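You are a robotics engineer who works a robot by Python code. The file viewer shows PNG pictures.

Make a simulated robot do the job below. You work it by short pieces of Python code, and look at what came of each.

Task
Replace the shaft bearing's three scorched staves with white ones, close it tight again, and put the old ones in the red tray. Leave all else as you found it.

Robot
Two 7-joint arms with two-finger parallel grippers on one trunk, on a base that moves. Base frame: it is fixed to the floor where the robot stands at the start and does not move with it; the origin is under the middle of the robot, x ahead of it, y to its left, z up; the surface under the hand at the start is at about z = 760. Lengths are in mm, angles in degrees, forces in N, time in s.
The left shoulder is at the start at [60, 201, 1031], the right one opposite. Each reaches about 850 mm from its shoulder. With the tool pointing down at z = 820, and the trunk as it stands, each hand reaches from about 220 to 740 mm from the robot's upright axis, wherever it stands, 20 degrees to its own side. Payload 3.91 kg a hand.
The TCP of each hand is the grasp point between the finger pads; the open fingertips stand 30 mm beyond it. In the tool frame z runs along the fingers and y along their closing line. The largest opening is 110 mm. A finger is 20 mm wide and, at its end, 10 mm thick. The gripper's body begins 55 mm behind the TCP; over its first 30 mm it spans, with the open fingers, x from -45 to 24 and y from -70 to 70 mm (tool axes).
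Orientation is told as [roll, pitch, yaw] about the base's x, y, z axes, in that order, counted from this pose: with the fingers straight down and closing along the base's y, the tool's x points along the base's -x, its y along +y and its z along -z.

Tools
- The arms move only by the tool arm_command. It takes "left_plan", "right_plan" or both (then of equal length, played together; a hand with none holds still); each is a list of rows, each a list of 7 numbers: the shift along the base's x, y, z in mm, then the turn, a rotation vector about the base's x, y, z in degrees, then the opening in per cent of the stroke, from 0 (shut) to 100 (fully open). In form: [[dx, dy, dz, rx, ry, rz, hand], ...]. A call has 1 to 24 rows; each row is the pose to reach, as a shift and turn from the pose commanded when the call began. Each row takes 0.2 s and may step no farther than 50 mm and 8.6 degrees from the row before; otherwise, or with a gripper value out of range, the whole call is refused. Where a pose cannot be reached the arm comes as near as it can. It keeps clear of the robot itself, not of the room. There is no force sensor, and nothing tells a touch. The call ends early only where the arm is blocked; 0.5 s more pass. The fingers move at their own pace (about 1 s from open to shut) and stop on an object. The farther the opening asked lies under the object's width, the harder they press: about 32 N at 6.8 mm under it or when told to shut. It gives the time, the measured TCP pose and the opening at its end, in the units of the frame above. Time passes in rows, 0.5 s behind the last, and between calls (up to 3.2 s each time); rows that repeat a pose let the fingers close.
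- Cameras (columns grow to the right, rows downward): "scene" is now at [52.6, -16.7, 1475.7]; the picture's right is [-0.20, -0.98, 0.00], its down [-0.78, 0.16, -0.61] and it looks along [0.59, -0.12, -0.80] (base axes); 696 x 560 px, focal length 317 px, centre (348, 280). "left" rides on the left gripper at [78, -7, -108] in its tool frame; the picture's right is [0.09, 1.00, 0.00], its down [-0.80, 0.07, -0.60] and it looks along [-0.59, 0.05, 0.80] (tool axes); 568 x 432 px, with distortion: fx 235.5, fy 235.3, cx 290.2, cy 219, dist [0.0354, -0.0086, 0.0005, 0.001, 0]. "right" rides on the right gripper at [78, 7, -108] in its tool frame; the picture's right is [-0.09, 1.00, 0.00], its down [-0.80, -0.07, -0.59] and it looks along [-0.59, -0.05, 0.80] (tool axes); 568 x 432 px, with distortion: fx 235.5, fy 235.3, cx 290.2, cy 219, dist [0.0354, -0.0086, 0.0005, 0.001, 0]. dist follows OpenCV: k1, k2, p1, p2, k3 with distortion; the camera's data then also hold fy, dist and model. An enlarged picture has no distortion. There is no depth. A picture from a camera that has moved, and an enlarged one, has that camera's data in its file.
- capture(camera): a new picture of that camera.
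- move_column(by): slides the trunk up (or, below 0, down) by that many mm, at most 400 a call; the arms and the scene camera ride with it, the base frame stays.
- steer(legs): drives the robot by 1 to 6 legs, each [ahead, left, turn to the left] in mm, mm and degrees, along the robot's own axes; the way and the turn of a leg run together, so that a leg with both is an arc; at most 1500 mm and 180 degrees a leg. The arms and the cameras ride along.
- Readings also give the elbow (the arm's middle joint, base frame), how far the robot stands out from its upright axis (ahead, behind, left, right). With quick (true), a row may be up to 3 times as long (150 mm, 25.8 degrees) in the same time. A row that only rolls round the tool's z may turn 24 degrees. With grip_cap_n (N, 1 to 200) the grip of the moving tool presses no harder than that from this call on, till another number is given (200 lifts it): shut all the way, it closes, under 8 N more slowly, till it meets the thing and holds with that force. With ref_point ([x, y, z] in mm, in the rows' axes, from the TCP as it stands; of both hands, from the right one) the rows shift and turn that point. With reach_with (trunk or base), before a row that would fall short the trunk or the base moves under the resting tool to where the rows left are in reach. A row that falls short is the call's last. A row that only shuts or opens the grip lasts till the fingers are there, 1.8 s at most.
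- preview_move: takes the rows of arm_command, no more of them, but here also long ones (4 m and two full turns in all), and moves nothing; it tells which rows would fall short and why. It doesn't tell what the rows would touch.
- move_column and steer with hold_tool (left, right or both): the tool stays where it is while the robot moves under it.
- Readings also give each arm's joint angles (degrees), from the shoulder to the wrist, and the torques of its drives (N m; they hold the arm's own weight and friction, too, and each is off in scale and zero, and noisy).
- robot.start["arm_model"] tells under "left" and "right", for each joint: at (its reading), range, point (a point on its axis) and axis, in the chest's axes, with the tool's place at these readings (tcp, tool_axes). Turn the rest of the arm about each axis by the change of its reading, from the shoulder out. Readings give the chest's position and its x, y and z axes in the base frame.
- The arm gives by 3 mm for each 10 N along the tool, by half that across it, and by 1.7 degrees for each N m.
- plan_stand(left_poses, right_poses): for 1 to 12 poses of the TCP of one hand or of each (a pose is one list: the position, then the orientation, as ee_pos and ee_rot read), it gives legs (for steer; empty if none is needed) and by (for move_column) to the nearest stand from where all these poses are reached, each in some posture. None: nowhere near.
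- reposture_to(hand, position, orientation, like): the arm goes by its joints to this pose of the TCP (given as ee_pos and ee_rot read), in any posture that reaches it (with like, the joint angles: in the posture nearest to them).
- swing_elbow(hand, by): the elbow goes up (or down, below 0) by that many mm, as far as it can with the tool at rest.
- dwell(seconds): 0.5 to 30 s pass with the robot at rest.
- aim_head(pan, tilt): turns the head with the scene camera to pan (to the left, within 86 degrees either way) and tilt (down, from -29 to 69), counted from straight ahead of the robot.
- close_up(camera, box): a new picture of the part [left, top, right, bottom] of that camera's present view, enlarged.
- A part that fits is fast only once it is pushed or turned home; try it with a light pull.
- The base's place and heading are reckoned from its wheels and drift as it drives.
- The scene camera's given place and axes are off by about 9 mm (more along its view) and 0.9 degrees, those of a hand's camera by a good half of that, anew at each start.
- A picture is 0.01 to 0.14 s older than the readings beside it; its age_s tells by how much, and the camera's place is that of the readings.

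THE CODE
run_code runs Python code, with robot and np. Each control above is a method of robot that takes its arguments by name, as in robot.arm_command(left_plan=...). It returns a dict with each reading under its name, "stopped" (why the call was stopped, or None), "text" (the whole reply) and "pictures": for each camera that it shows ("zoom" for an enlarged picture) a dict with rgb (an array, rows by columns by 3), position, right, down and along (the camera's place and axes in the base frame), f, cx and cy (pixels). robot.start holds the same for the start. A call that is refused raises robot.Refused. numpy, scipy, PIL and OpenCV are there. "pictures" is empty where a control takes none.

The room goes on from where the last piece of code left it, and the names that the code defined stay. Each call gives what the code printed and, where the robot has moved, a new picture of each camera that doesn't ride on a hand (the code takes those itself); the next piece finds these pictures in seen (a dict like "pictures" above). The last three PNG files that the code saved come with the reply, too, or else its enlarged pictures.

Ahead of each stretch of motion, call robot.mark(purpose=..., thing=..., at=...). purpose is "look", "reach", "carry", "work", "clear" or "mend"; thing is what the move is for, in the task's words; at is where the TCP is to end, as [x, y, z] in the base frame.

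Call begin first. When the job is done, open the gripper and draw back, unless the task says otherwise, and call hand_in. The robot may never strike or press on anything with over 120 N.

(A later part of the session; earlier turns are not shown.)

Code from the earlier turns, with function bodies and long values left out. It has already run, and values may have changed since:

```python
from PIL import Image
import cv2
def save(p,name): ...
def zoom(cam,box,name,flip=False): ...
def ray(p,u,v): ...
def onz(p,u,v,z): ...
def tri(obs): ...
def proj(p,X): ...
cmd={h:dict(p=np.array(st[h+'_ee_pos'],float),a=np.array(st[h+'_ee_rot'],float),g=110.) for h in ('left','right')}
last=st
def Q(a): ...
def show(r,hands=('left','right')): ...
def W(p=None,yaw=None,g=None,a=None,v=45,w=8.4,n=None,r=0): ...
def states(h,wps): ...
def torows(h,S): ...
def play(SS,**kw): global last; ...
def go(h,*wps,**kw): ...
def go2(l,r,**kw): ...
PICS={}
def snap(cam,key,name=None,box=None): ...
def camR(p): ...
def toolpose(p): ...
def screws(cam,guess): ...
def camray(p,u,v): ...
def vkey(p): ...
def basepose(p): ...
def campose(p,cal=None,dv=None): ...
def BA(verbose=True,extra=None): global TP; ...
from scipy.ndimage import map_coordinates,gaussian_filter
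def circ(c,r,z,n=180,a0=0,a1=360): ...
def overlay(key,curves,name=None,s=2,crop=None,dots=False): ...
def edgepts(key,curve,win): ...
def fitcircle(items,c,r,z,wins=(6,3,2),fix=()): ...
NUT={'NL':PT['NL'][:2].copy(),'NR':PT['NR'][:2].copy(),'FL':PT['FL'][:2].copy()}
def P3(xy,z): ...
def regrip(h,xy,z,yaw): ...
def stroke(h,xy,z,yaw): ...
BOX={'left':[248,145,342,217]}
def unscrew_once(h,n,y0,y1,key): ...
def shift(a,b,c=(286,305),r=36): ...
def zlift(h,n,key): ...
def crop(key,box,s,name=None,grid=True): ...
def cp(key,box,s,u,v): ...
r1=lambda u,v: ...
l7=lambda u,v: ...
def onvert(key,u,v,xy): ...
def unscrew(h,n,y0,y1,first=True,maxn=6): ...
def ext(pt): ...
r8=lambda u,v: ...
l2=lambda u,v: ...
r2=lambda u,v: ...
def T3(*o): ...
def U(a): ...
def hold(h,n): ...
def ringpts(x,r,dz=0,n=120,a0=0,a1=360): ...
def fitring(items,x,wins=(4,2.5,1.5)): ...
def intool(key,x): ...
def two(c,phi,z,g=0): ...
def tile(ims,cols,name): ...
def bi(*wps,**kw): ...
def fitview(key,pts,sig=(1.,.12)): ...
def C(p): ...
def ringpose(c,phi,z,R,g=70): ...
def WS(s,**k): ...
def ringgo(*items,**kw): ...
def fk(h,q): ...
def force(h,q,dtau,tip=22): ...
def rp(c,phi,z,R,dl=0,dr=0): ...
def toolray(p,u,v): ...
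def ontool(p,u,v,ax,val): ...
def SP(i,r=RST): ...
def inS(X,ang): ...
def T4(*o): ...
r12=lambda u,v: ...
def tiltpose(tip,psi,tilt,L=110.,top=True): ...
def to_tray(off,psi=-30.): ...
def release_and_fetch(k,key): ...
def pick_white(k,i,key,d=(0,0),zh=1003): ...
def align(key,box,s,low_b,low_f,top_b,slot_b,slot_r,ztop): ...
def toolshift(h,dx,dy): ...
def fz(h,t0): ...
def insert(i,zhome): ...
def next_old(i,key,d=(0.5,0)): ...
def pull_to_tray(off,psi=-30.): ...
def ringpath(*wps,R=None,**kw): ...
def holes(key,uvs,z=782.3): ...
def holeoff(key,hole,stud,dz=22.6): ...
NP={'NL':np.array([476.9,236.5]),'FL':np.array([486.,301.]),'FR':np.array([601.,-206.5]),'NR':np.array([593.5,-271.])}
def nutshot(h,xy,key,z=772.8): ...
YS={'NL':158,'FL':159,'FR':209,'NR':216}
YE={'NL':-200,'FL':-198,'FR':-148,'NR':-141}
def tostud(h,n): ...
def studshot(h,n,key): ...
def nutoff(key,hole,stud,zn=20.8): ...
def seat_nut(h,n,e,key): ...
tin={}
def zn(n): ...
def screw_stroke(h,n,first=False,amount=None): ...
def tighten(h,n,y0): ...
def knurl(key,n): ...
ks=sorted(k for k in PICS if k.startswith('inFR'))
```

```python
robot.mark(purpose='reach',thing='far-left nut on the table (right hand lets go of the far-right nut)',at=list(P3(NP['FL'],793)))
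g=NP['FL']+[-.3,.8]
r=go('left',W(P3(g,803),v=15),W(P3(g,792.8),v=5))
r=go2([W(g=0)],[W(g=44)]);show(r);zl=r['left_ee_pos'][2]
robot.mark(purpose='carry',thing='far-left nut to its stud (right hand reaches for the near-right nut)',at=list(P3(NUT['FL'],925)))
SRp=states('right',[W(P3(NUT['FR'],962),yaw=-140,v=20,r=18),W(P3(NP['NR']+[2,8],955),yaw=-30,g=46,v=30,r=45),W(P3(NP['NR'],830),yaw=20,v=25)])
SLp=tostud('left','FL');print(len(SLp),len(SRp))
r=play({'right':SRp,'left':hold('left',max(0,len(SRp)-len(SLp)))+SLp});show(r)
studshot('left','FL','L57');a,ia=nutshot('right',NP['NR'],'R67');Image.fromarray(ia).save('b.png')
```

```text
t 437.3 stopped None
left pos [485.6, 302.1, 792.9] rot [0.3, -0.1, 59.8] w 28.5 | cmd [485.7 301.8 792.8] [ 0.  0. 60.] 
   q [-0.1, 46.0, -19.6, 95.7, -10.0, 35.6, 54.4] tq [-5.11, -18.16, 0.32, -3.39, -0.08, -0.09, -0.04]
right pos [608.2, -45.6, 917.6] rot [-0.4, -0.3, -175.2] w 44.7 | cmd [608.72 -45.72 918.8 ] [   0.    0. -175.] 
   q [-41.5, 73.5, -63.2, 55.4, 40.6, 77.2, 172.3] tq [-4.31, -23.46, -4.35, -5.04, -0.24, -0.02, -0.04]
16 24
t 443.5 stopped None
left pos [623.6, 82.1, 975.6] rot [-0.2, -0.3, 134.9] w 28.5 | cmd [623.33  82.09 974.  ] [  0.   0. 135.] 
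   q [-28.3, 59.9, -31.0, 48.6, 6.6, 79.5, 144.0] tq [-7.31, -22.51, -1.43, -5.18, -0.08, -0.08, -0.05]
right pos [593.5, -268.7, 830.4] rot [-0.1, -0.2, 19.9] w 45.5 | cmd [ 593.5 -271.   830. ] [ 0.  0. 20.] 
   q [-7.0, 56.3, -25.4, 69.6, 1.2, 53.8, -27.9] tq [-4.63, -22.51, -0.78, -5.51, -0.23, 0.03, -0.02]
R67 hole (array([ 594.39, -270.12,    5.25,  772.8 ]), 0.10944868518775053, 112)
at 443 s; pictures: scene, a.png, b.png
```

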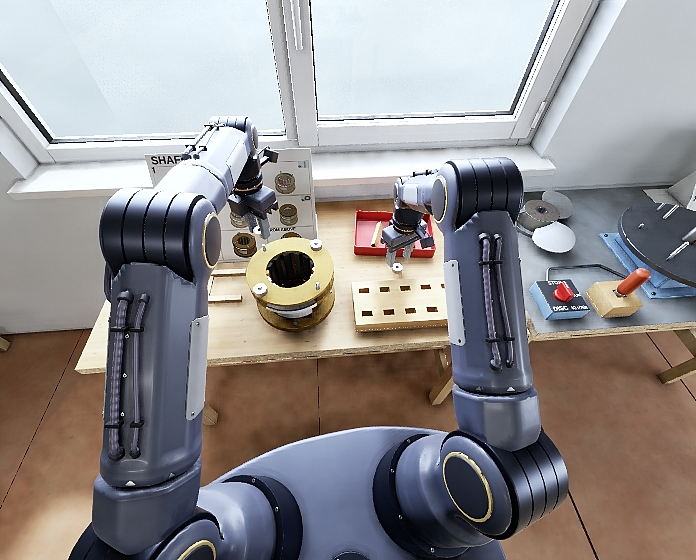

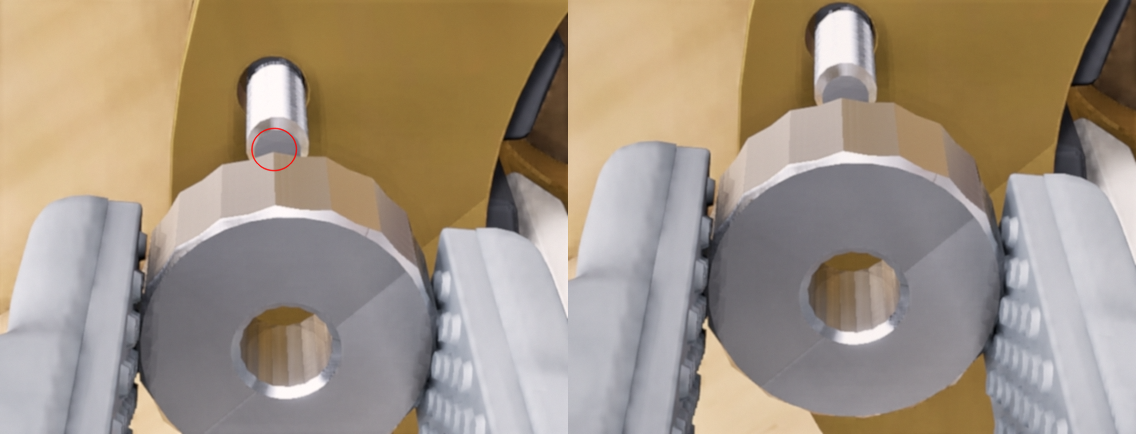

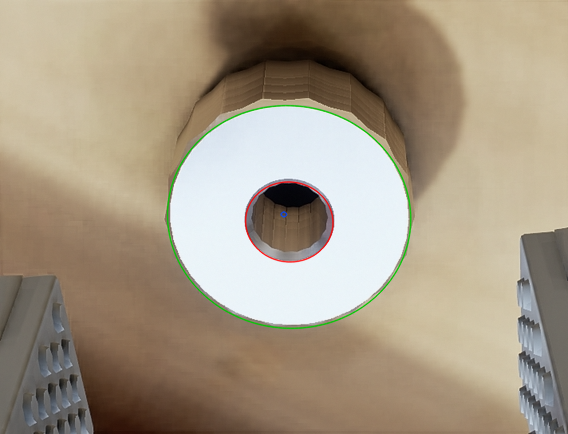

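```python
NRpos=a.copy();NRtcp=basepose(PICS['R67'])[0]
e=nutoff('L57',(286,298),(277.5,152),zn=20.2)
if np.linalg.norm(e)<3 and seat_nut('left','FL',e,'L58'):
    ZTH=923.8
    robot.mark(purpose='work',thing='screw the far-left nut down',at=list(P3(NUT['FL'],919)))
    ims=screw_stroke('left','FL',True);tile(ims,2,'b.png')
```

```text
hole [-0.73  0.11 20.2 ] stud [-0.27 -0.05 68.96] world shift [0.37 0.09] tcp [623.07  81.31 974.86]
t 445.3 stopped None
left pos [623.6, 82.0, 933.0] rot [-0.2, -0.3, 134.9] w 28.5 | cmd [623.7   82.18 932.  ] [  0.   0. 135.] 
   q [-27.5, 62.0, -30.6, 52.1, 7.0, 73.8, 143.7] tq [-6.8, -22.06, -1.2, -5.33, 0.04, -0.15, -0.01]
F [ 0.34 -0.43 -0.62] dz 1.0
t 446.3 stopped None
left pos [623.4, 82.5, 923.6] rot [0.0, -0.4, 135.0] w 28.5 | cmd [623.7   82.18 922.5 ] [  0.   0. 135.] 
   q [-27.2, 62.6, -30.5, 53.0, 7.2, 72.4, 143.5] tq [-7.7, -22.76, -1.36, -4.91, -0.11, -0.45, 0.02]
F [ 1.43 -0.27 -1.24]
FL 320.0
t 449.6 stopped None
left pos [623.5, 81.8, 921.3] rot [-0.1, -0.4, 175.1] w 28.5 | cmd [623.33  82.09 921.39] [   0.    0. -185.] 
   q [-3.9, 61.8, 25.6, 53.0, -42.4, 79.2, -154.4] tq [-6.72, -21.49, 3.49, -4.06, -0.3, -0.2, -0.07]
at 450 s; pictures: scene, a.png, b.png
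```

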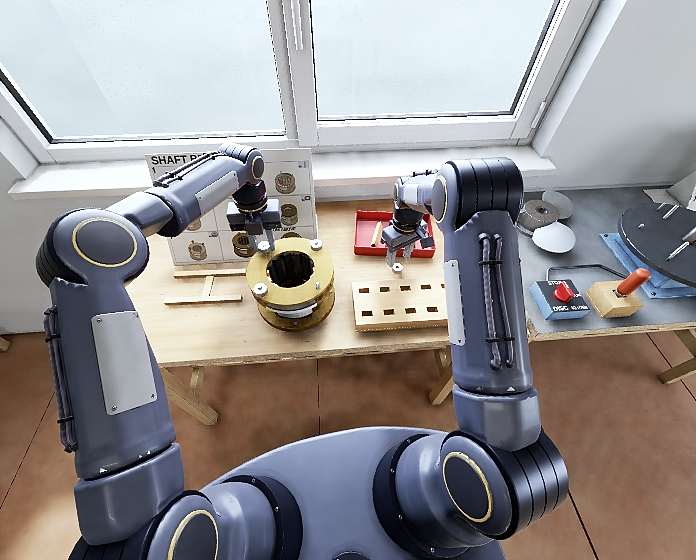

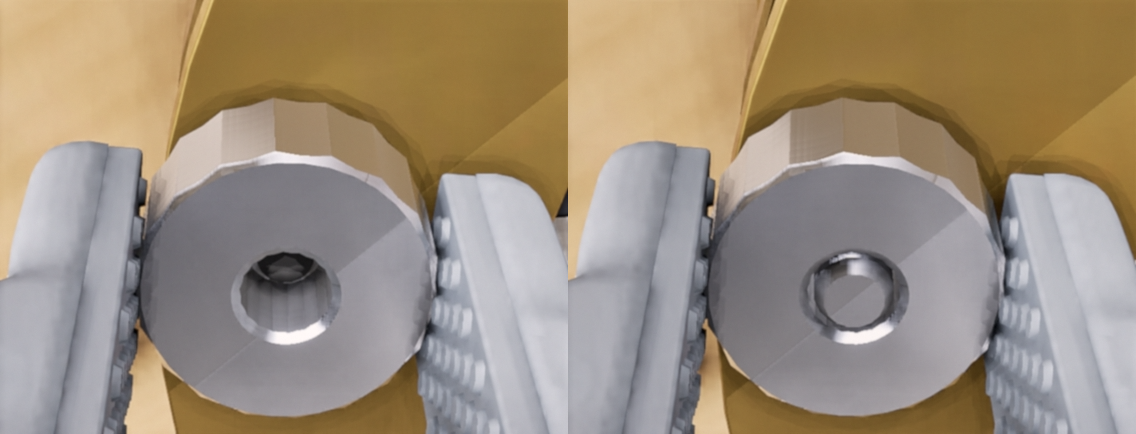

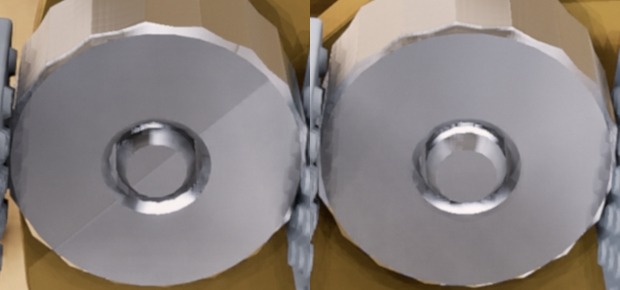

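```python
ws=[last['left_gripper_width']]
for k in range(3): ims+=screw_stroke('left','FL');ws.append(last['left_gripper_width'])
tile(ims,4,'b.png');print(ws)
```

```text
FL 640.0
t 457.3 stopped None
left pos [623.7, 81.8, 921.5] rot [-0.2, -0.2, 174.7] w 28.9 | cmd [623.33  82.09 920.28] [   0.    0. -185.] 
   q [-3.5, 61.7, 26.3, 53.4, -43.0, 79.0, -154.5] tq [-6.33, -21.71, 3.67, -3.13, 0.02, 0.51, -0.06]
FL 960.0
t 465.0 stopped None
left pos [624.7, 82.8, 920.3] rot [-0.1, 0.0, 174.9] w 28.4 | cmd [623.33  82.09 919.17] [   0.    0. -185.] 
   q [-3.5, 61.6, 26.2, 53.5, -43.0, 78.8, -154.2] tq [-6.46, -21.64, 3.74, -2.83, 0.31, 0.38, -0.06]
FL 1280.0
t 472.6 stopped None
left pos [623.9, 81.6, 918.0] rot [0.0, 0.0, 174.7] w 28.1 | cmd [623.33  82.09 918.06] [   0.    0. -185.] 
   q [-3.4, 61.8, 26.2, 53.5, -43.0, 78.7, -154.5] tq [-6.32, -21.32, 3.39, -2.74, -0.06, 0.47, -0.02]
[28.5, 28.9, 28.4, 28.1]
at 473 s; pictures: scene, b.png
```

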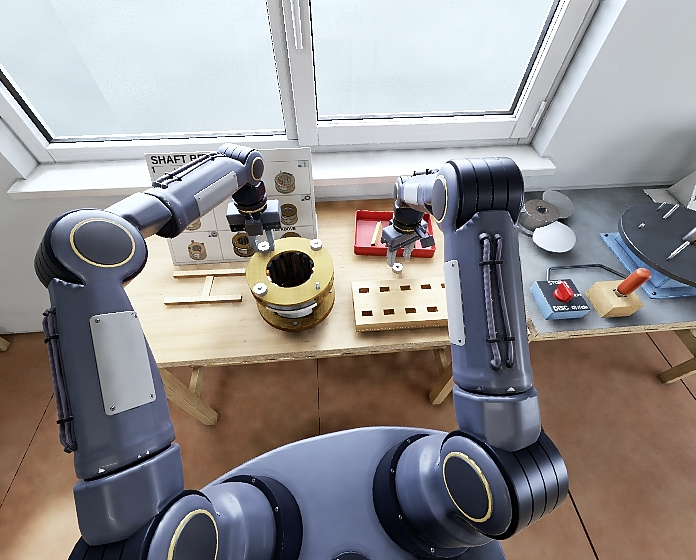

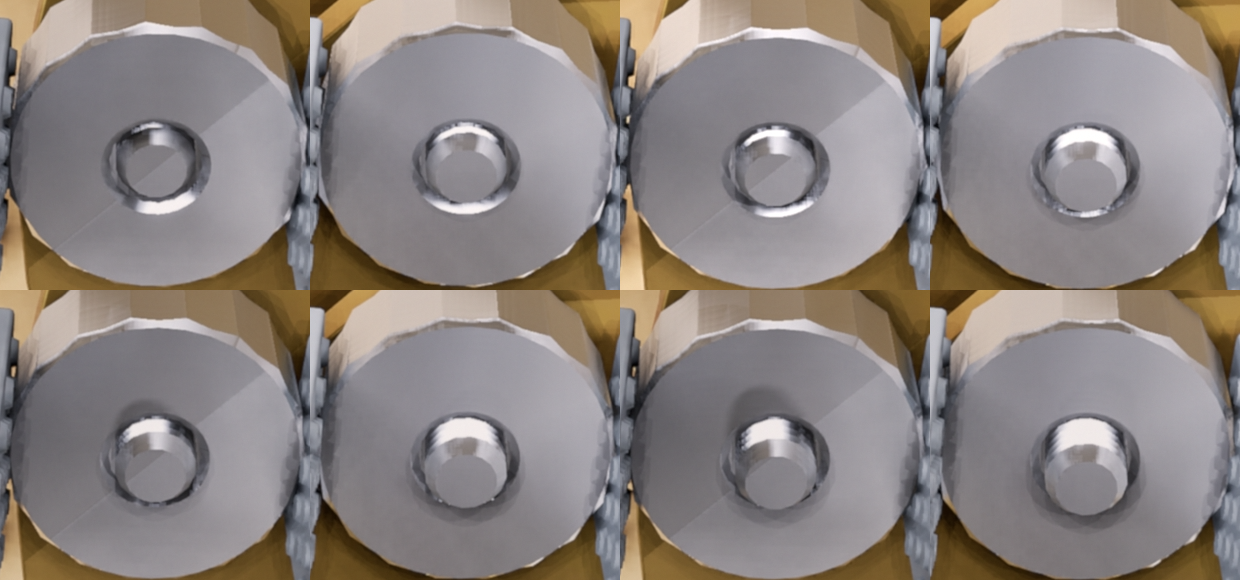

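```python
def tighten2(h,n,back,total=1497):
    y0=cmd[h]['a'][2]+back;regrip(h,NUT[n],zn(n),y0);w0=last[h+'_gripper_width']
    snap(h,'t%s0'%n,None,BOX[h]);y=y0-(1450-tin[n])
    r=go(h,W(P3(NUT[n],918.8),yaw=y,w=23.9),W(P3(NUT[n],918.8),yaw=y-(total-1450),w=8));tin[n]=total
    snap(h,'t%s1'%n,None,BOX[h]);print('w0',w0,'w',r[h+'_gripper_width'],'tq7',r[h+'_joint torques'][6],r[h+'_ee_rot'],cmd[h]['a']);slip('t%s0'%n,'t%s1'%n)
    tile([PICS['t%s%d'%(n,i)]['rgb'] for i in (0,1)],2,'a.png')
def slip(a,b):
    pa,pb=knurl(a,0)[1],knurl(b,0)[1];ya,yb=PICS[a]['rot'][2],PICS[b]['rot'][2]
    print('phase',pa[2],pb[2],'hand turned past the nut by (mod 20)',round(((pb[2]-pa[2])-(yb-ya))%20,1))
tighten2('left','FL',237.5)
```

```text
w0 28.1 w 28.1 tq7 -0.49 [-0.2, -0.3, -163.5] [   0.     0.  -164.5]
phase 8.5 8.7 hand turned past the nut by (mod 20) 16.3
at 479 s; pictures: scene, a.png
```

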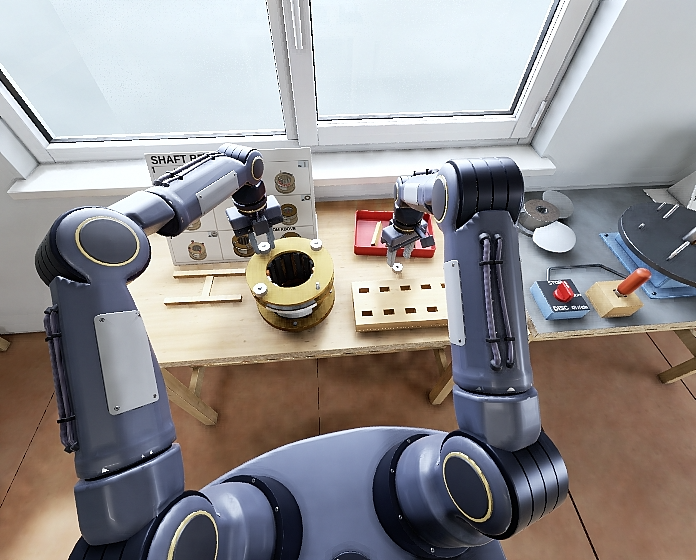

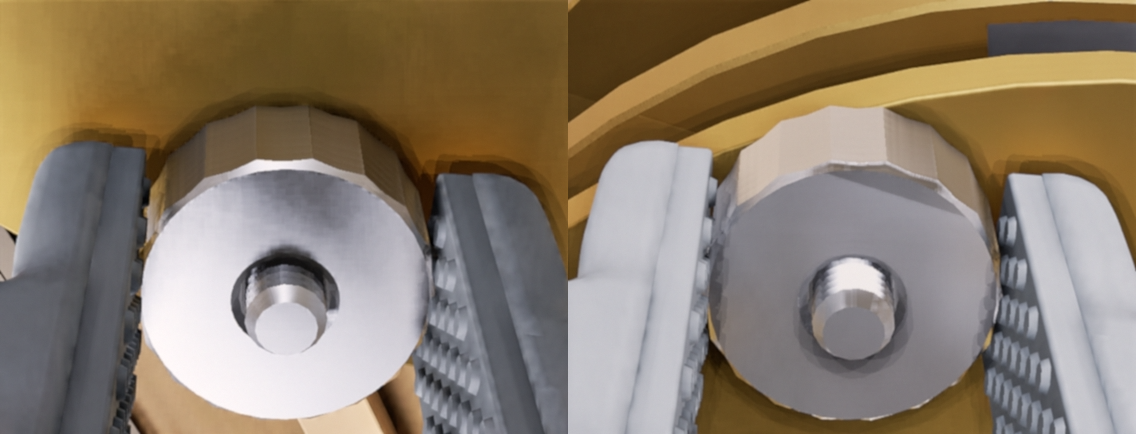

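```python
g=cmd['right']['p'][:2]+(NRpos-NRtcp[:2]);print(g)
robot.mark(purpose='reach',thing='near-right nut on the table (left hand lets go of the far-left nut)',at=list(P3(g,793)))
r=go('right',W(P3(g,803),v=15),W(P3(g,793),v=5))
r=go2([W(g=44)],[W(g=0)]);show(r)
snap('left','L59',None,BOX['left'])
robot.mark(purpose='carry',thing='near-right nut to its stud (left hand draws back)',at=list(P3(NUT['NR'],925)))
SLp=states('left',[W(P3(NUT['FL'],975),yaw=-150,v=20,r=25),W([470,300,1040],yaw=-40,g=110,v=25)])
SRp=tostud('right','NR');print(len(SLp),len(SRp))
r=play({'left':SLp,'right':SRp});show(r)
studshot('right','NR','R68')
```

```text
[ 594.43 -272.29]
t 481.3 stopped None
left pos [623.6, 81.6, 919.5] rot [0.0, 0.0, -164.6] w 44.0 | cmd [623.33  82.09 918.8 ] [   0.     0.  -164.5] 
   q [-4.6, 61.3, 23.3, 53.5, -40.4, 78.0, -134.7] tq [-7.25, -22.11, 3.37, -4.1, -0.09, 0.01, -0.02]
right pos [594.2, -273.2, 793.1] rot [0.0, -0.1, 19.9] w 28.3 | cmd [ 594.43 -272.29  793.  ] [ 0.  0. 20.] 
   q [-4.9, 60.0, -24.5, 68.8, 1.6, 50.6, -28.4] tq [-4.43, -22.97, -0.71, -5.18, -0.21, -0.09, -0.09]
16 24
t 487.3 stopped None
left pos [469.5, 298.3, 1039.9] rot [-0.3, -0.1, -39.8] w 110.0 | cmd [ 470.  300. 1040.] [  0.   0. -40.] 
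   q [5.2, 18.6, 3.4, 87.3, -21.7, 74.6, -36.0] tq [-4.82, -12.93, 2.49, -4.59, -0.09, 0.04, 0.04]
right pos [482.2, -29.0, 974.2] rot [0.1, -0.3, -162.9] w 28.3 | cmd [480.79 -30.99 974.  ] [  0.   0. 197.] 
   q [-17.8, 40.3, 13.7, 85.4, -28.4, 68.4, -154.3] tq [-3.5, -18.4, 2.32, -5.56, -0.19, -0.01, -0.04]
at 487 s; pictures: scene, a.png
```

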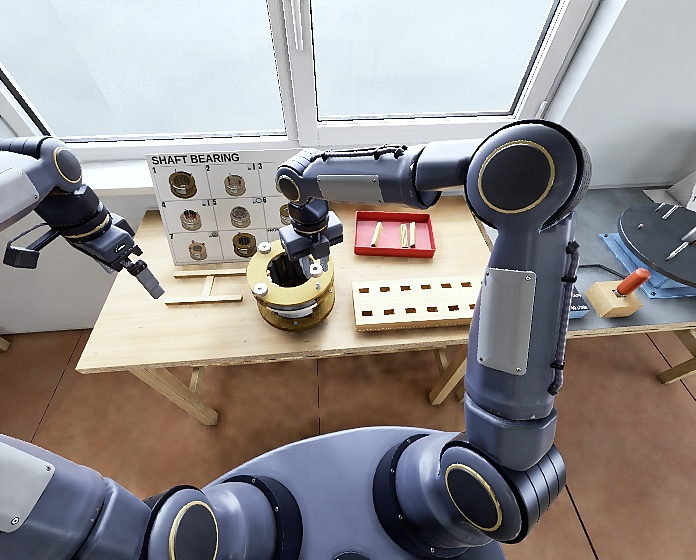

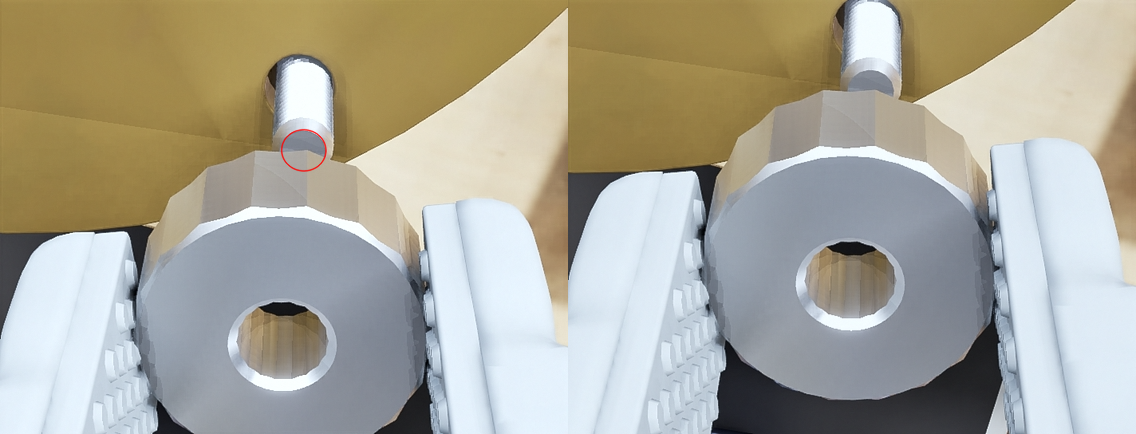

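```python
e=nutoff('R68',(282,284),(303,152),zn=20.3)
if np.linalg.norm(e)<3.2 and seat_nut('right','NR',e,'R69'):
    ZTH=923.8
    robot.mark(purpose='work',thing='screw the near-right nut down',at=list(P3(NUT['NR'],919)))
    ims=screw_stroke('right','NR',True);tile(ims,2,'b.png')
```

```text
hole [ 0.44 -0.01 20.3 ] stud [-0.98  1.54 68.16] world shift [-1.13 -2.  ] tcp [481.43 -29.05 974.06]
t 490.0 stopped None
right pos [479.6, -32.3, 932.5] rot [0.0, -0.2, -162.9] w 28.3 | cmd [479.66 -32.99 932.  ] [  0.   0. 197.] 
   q [-16.3, 43.0, 12.7, 89.3, -30.3, 61.7, -153.1] tq [-2.82, -19.75, 1.9, -4.77, -0.44, 0.3, -0.09]
F [-0.44 -1.8  -0.04] dz 0.5
t 490.8 stopped None
right pos [480.2, -30.8, 925.8] rot [0.0, -0.2, -162.9] w 28.1 | cmd [479.66 -32.99 922.5 ] [  0.   0. 197.] 
   q [-16.2, 43.8, 12.5, 89.4, -30.7, 60.8, -152.8] tq [-2.12, -16.16, 0.88, -4.29, -0.51, 0.39, -0.08]
F [-0.16 -2.25 -4.72]
NR 320.0
t 494.0 stopped None
right pos [480.7, -31.6, 924.5] rot [0.0, -0.3, -122.8] w 28.0 | cmd [480.79 -30.99 921.39] [   0.    0. -123.] 
   q [-62.0, 62.6, -63.6, 89.3, 37.7, 63.5, 117.6] tq [-3.07, -15.58, -3.6, -4.85, 0.04, -0.08, 0.0]
at 494 s; pictures: scene, a.png, b.png
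```

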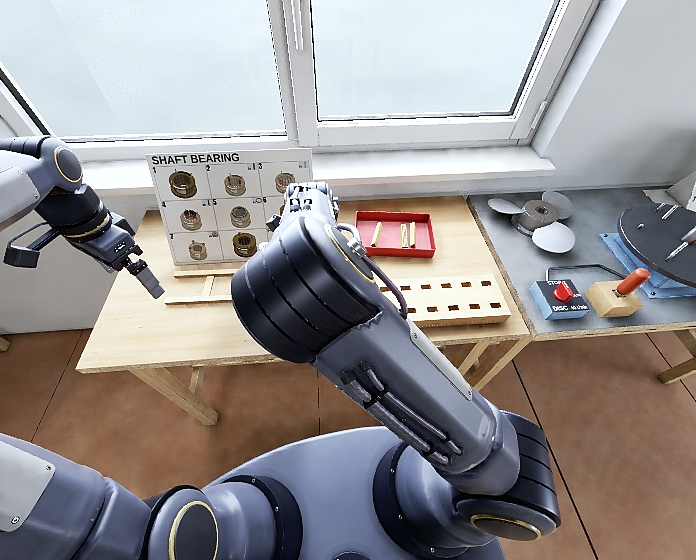

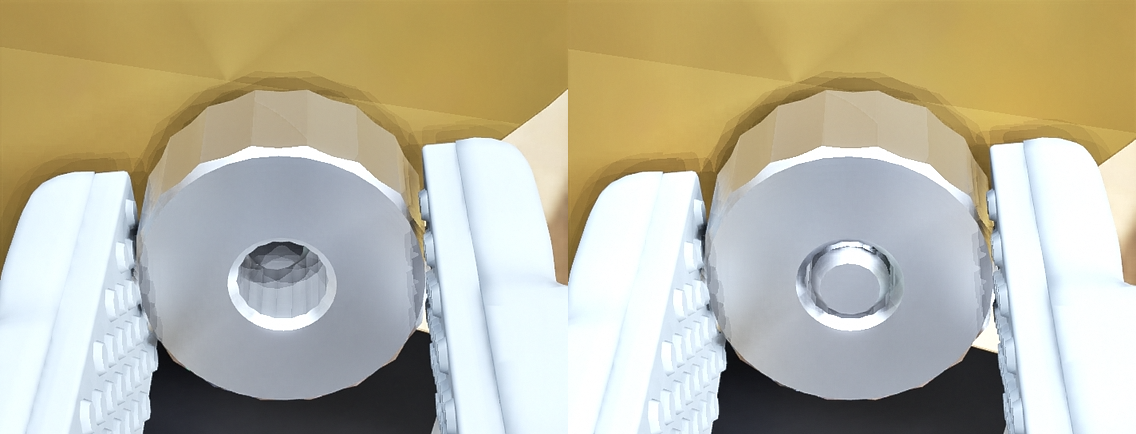

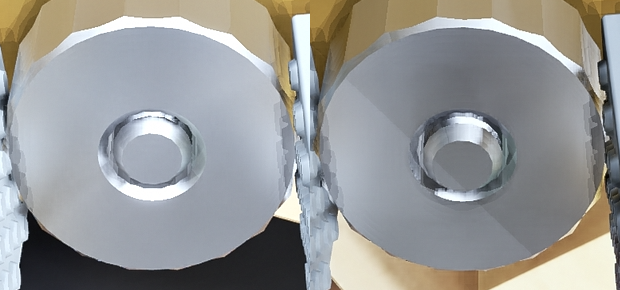

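```python
YS['NR']=215;YE['NR']=-105
ws=[last['right_gripper_width']]
for k in range(3): ims+=screw_stroke('right','NR');ws.append(last['right_gripper_width'])
tile(ims,4,'b.png');print(ws)
```

```text
NR 640.0
t 501.8 stopped None
right pos [480.7, -31.2, 921.8] rot [0.0, -0.2, -105.4] w 27.1 | cmd [480.79 -30.99 920.28] [   0.    0. -105.] 
   q [-60.4, 60.2, -59.6, 89.4, 33.7, 61.5, 103.0] tq [-3.99, -16.83, -2.88, -5.51, 0.21, 0.2, -0.01]
NR 960.0
t 509.3 stopped None
right pos [482.0, -31.6, 919.8] rot [-0.1, 0.2, -105.1] w 27.2 | cmd [480.79 -30.99 919.17] [   0.    0. -105.] 
   q [-60.3, 60.2, -59.5, 89.6, 34.1, 61.2, 102.5] tq [-4.05, -17.37, -3.76, -5.46, -0.05, 0.31, -0.03]
NR 1280.0
t 516.8 stopped None
right pos [479.5, -32.4, 920.8] rot [0.1, -0.2, -105.3] w 26.9 | cmd [480.79 -30.99 918.06] [   0.    0. -105.] 
   q [-60.6, 60.7, -60.1, 89.5, 34.4, 61.6, 102.3] tq [-3.68, -16.08, -3.26, -5.31, 0.18, -0.22, -0.01]
[28.0, 27.1, 27.2, 26.9]
at 517 s; pictures: scene, b.png
```

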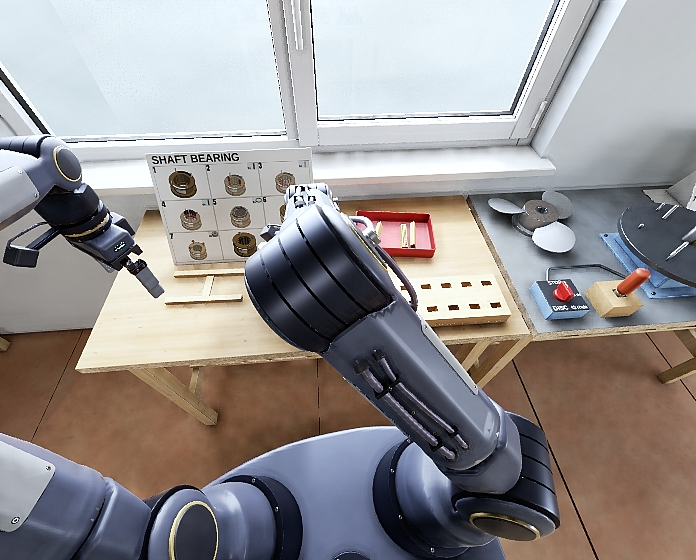

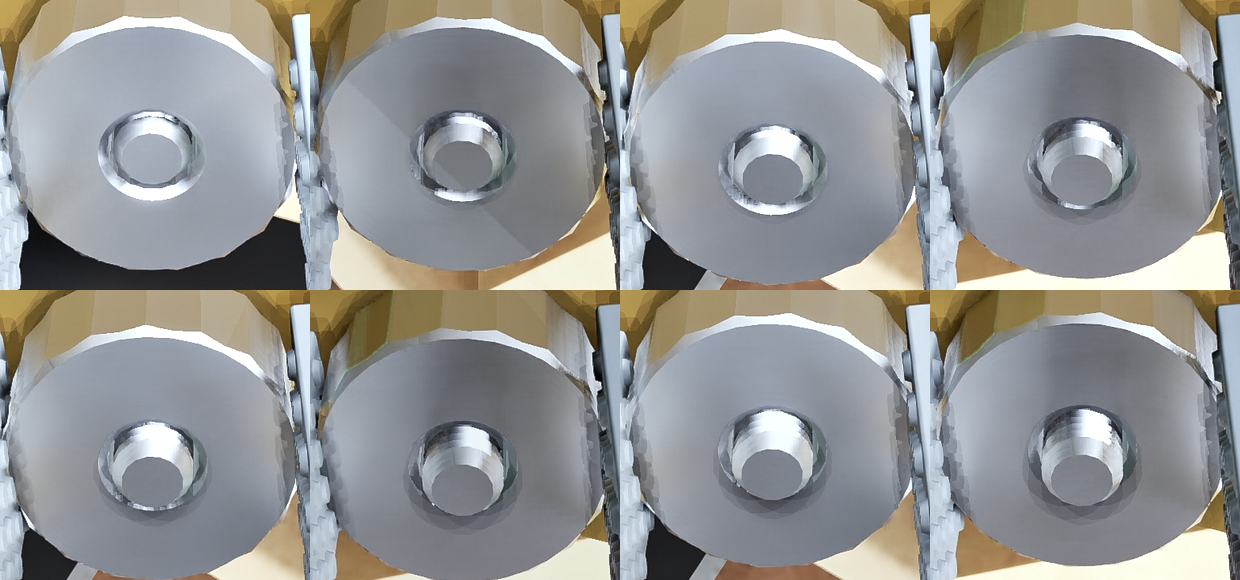

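```python
tighten2('right','NR',270,total=1497)
```

```text
w0 26.9 w 27.4 tq7 0.43 [-0.3, -0.1, -50.9] [  0.   0. -52.]
phase 2.0 8.0 hand turned past the nut by (mod 20) 2.0
at 524 s; pictures: scene, a.png
```

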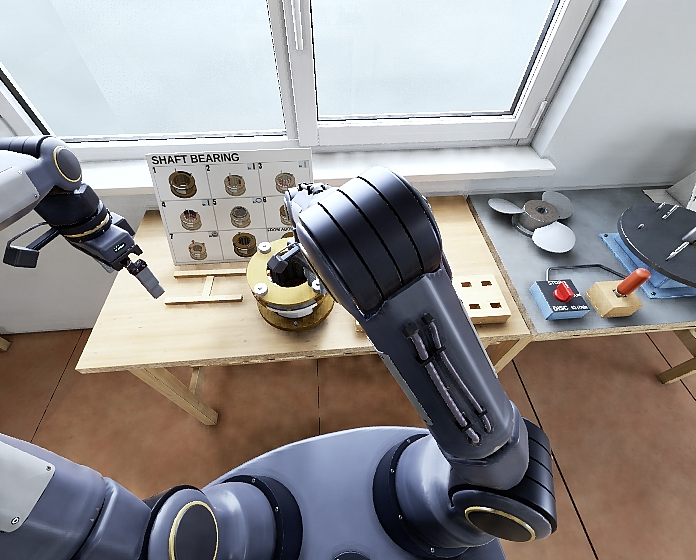

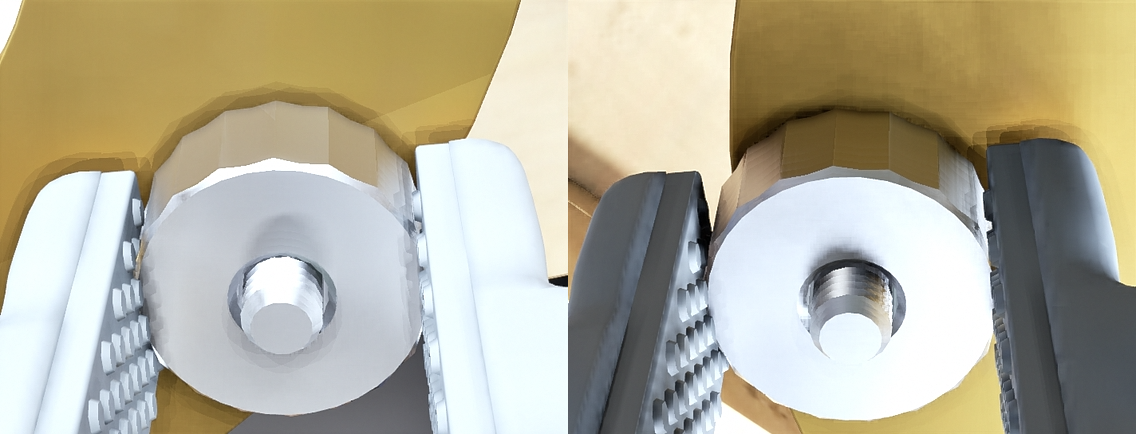

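```python
r=go('right',W(P3(NUT['NR'],918.8),yaw=cmd['right']['a'][2]-10,w=5));print(r['right_gripper_width'],r['right_joint torques'][6],r['right_ee_rot'])
snap('right','tNR2',None,BOX['right']);slip('tNR1','tNR2')
tile([crop(k,[200,215,370,385],3.3) for k in ('NR_0a','tNR2','FL_0a','L59')],2,'a.png')
```

```text
28.8 0.34 [-0.1, -0.3, -61.0]
phase 8.0 11.3 hand turned past the nut by (mod 20) 13.4
at 525 s; pictures: scene, a.png
```

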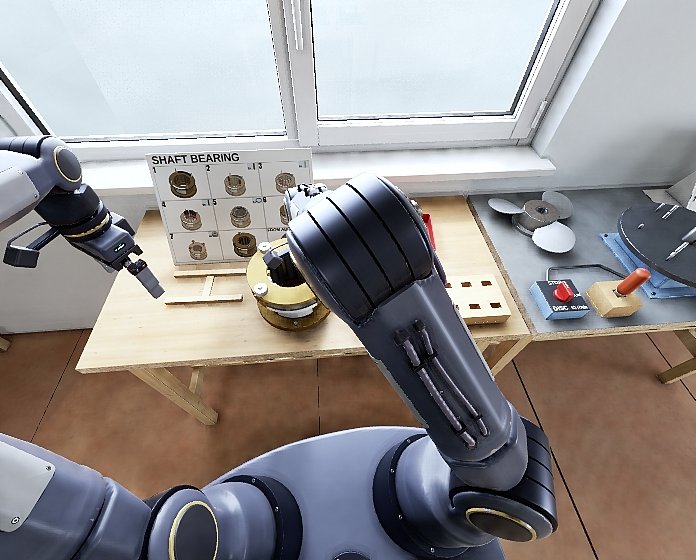

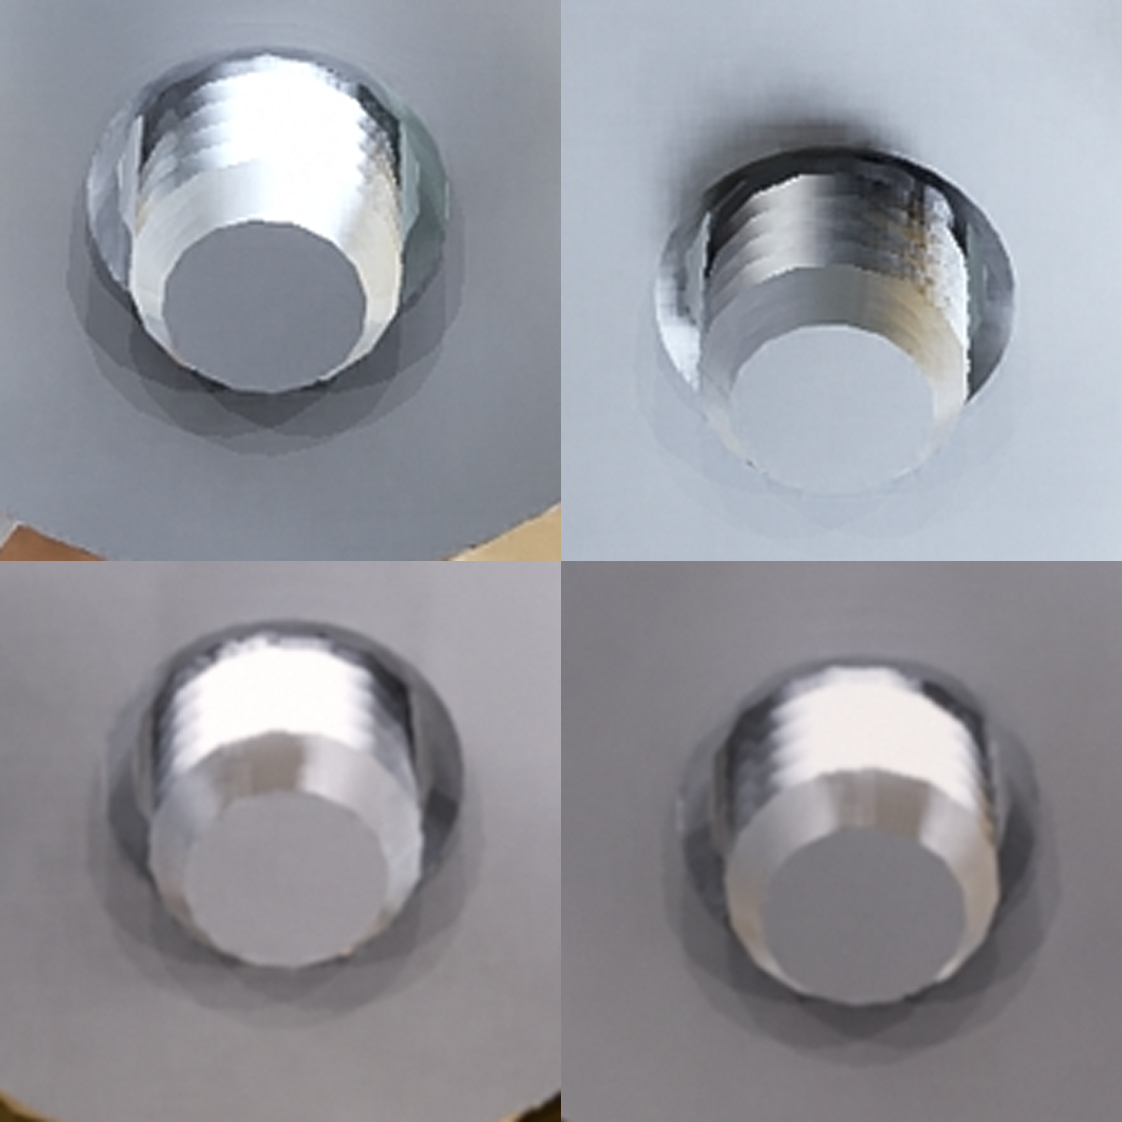

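```python
robot.mark(purpose='clear',thing='let go of the last nut and draw back',at=[390,-260,1060])
r=go('right',W(g=44))
r=go('right',W(P3(NUT['NR'],975),yaw=-50,v=20,r=25),W([390,-260,1060],yaw=0,g=110,v=30));show(r)
snap('scene','E1','a.png',[230,220,350,340]);snap('scene','E2','b.png',[340,200,520,345])
snap('right','E3');snap('left','E4');tile([PICS['E3']['rgb'],PICS['E4']['rgb']],2,'c.png')
```

```text
t 528.4 stopped None
left pos [470.0, 297.9, 1039.8] rot [-0.3, 0.1, -39.9] w 110.0 | cmd [ 470.  300. 1040.] [  0.   0. -40.] 
   q [5.2, 18.8, 3.4, 87.0, -21.7, 74.7, -36.0] tq [-4.26, -13.48, 2.12, -4.46, -0.06, -0.03, -0.01]
right pos [391.3, -260.2, 1059.4] rot [-0.1, -0.2, 0.0] w 109.5 | cmd [ 390. -260. 1060.] [0. 0. 0.] 
   q [-53.6, 8.7, -54.8, 102.8, -13.7, 72.0, 3.5] tq [-2.09, -2.58, 1.23, -5.6, -0.28, 0.07, -0.03]
at 528 s; pictures: scene, a.png, b.png, c.png
```

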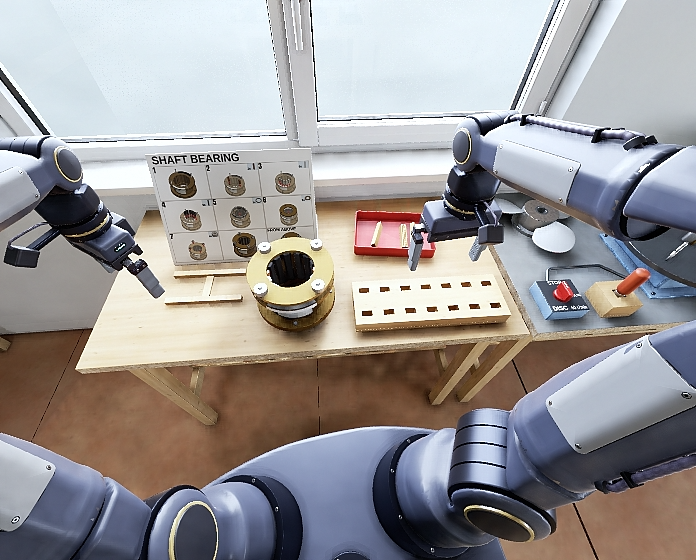

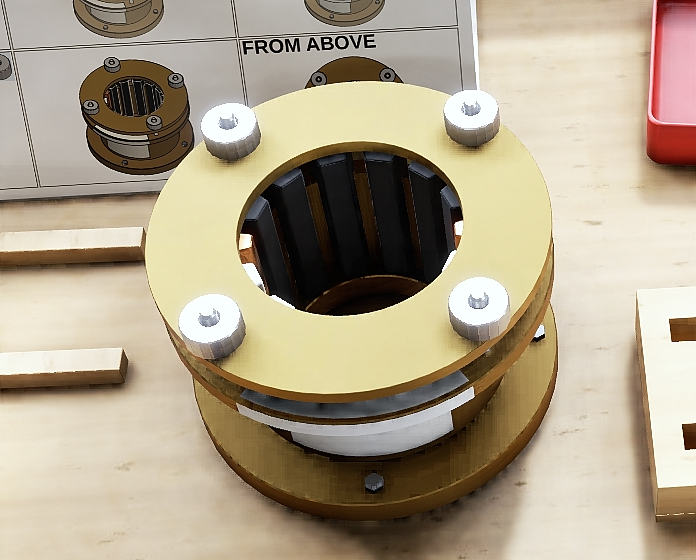

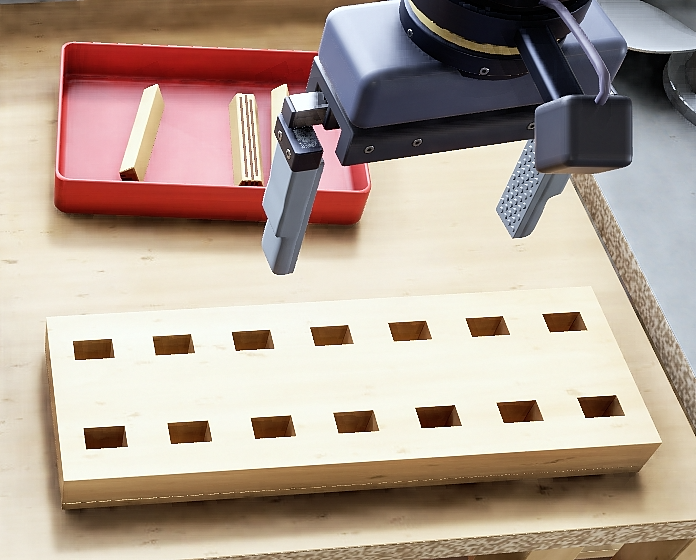

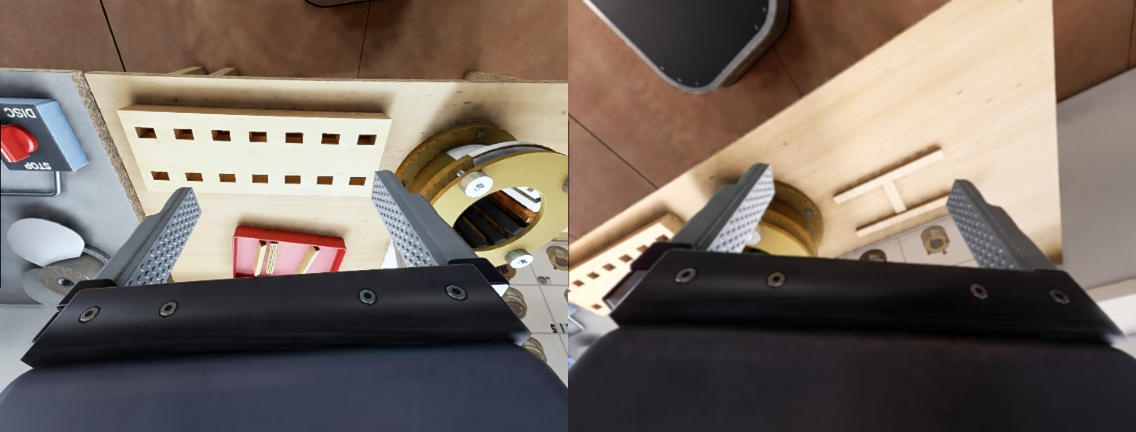

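Request:
hand_in()

```text
Handed in.
```

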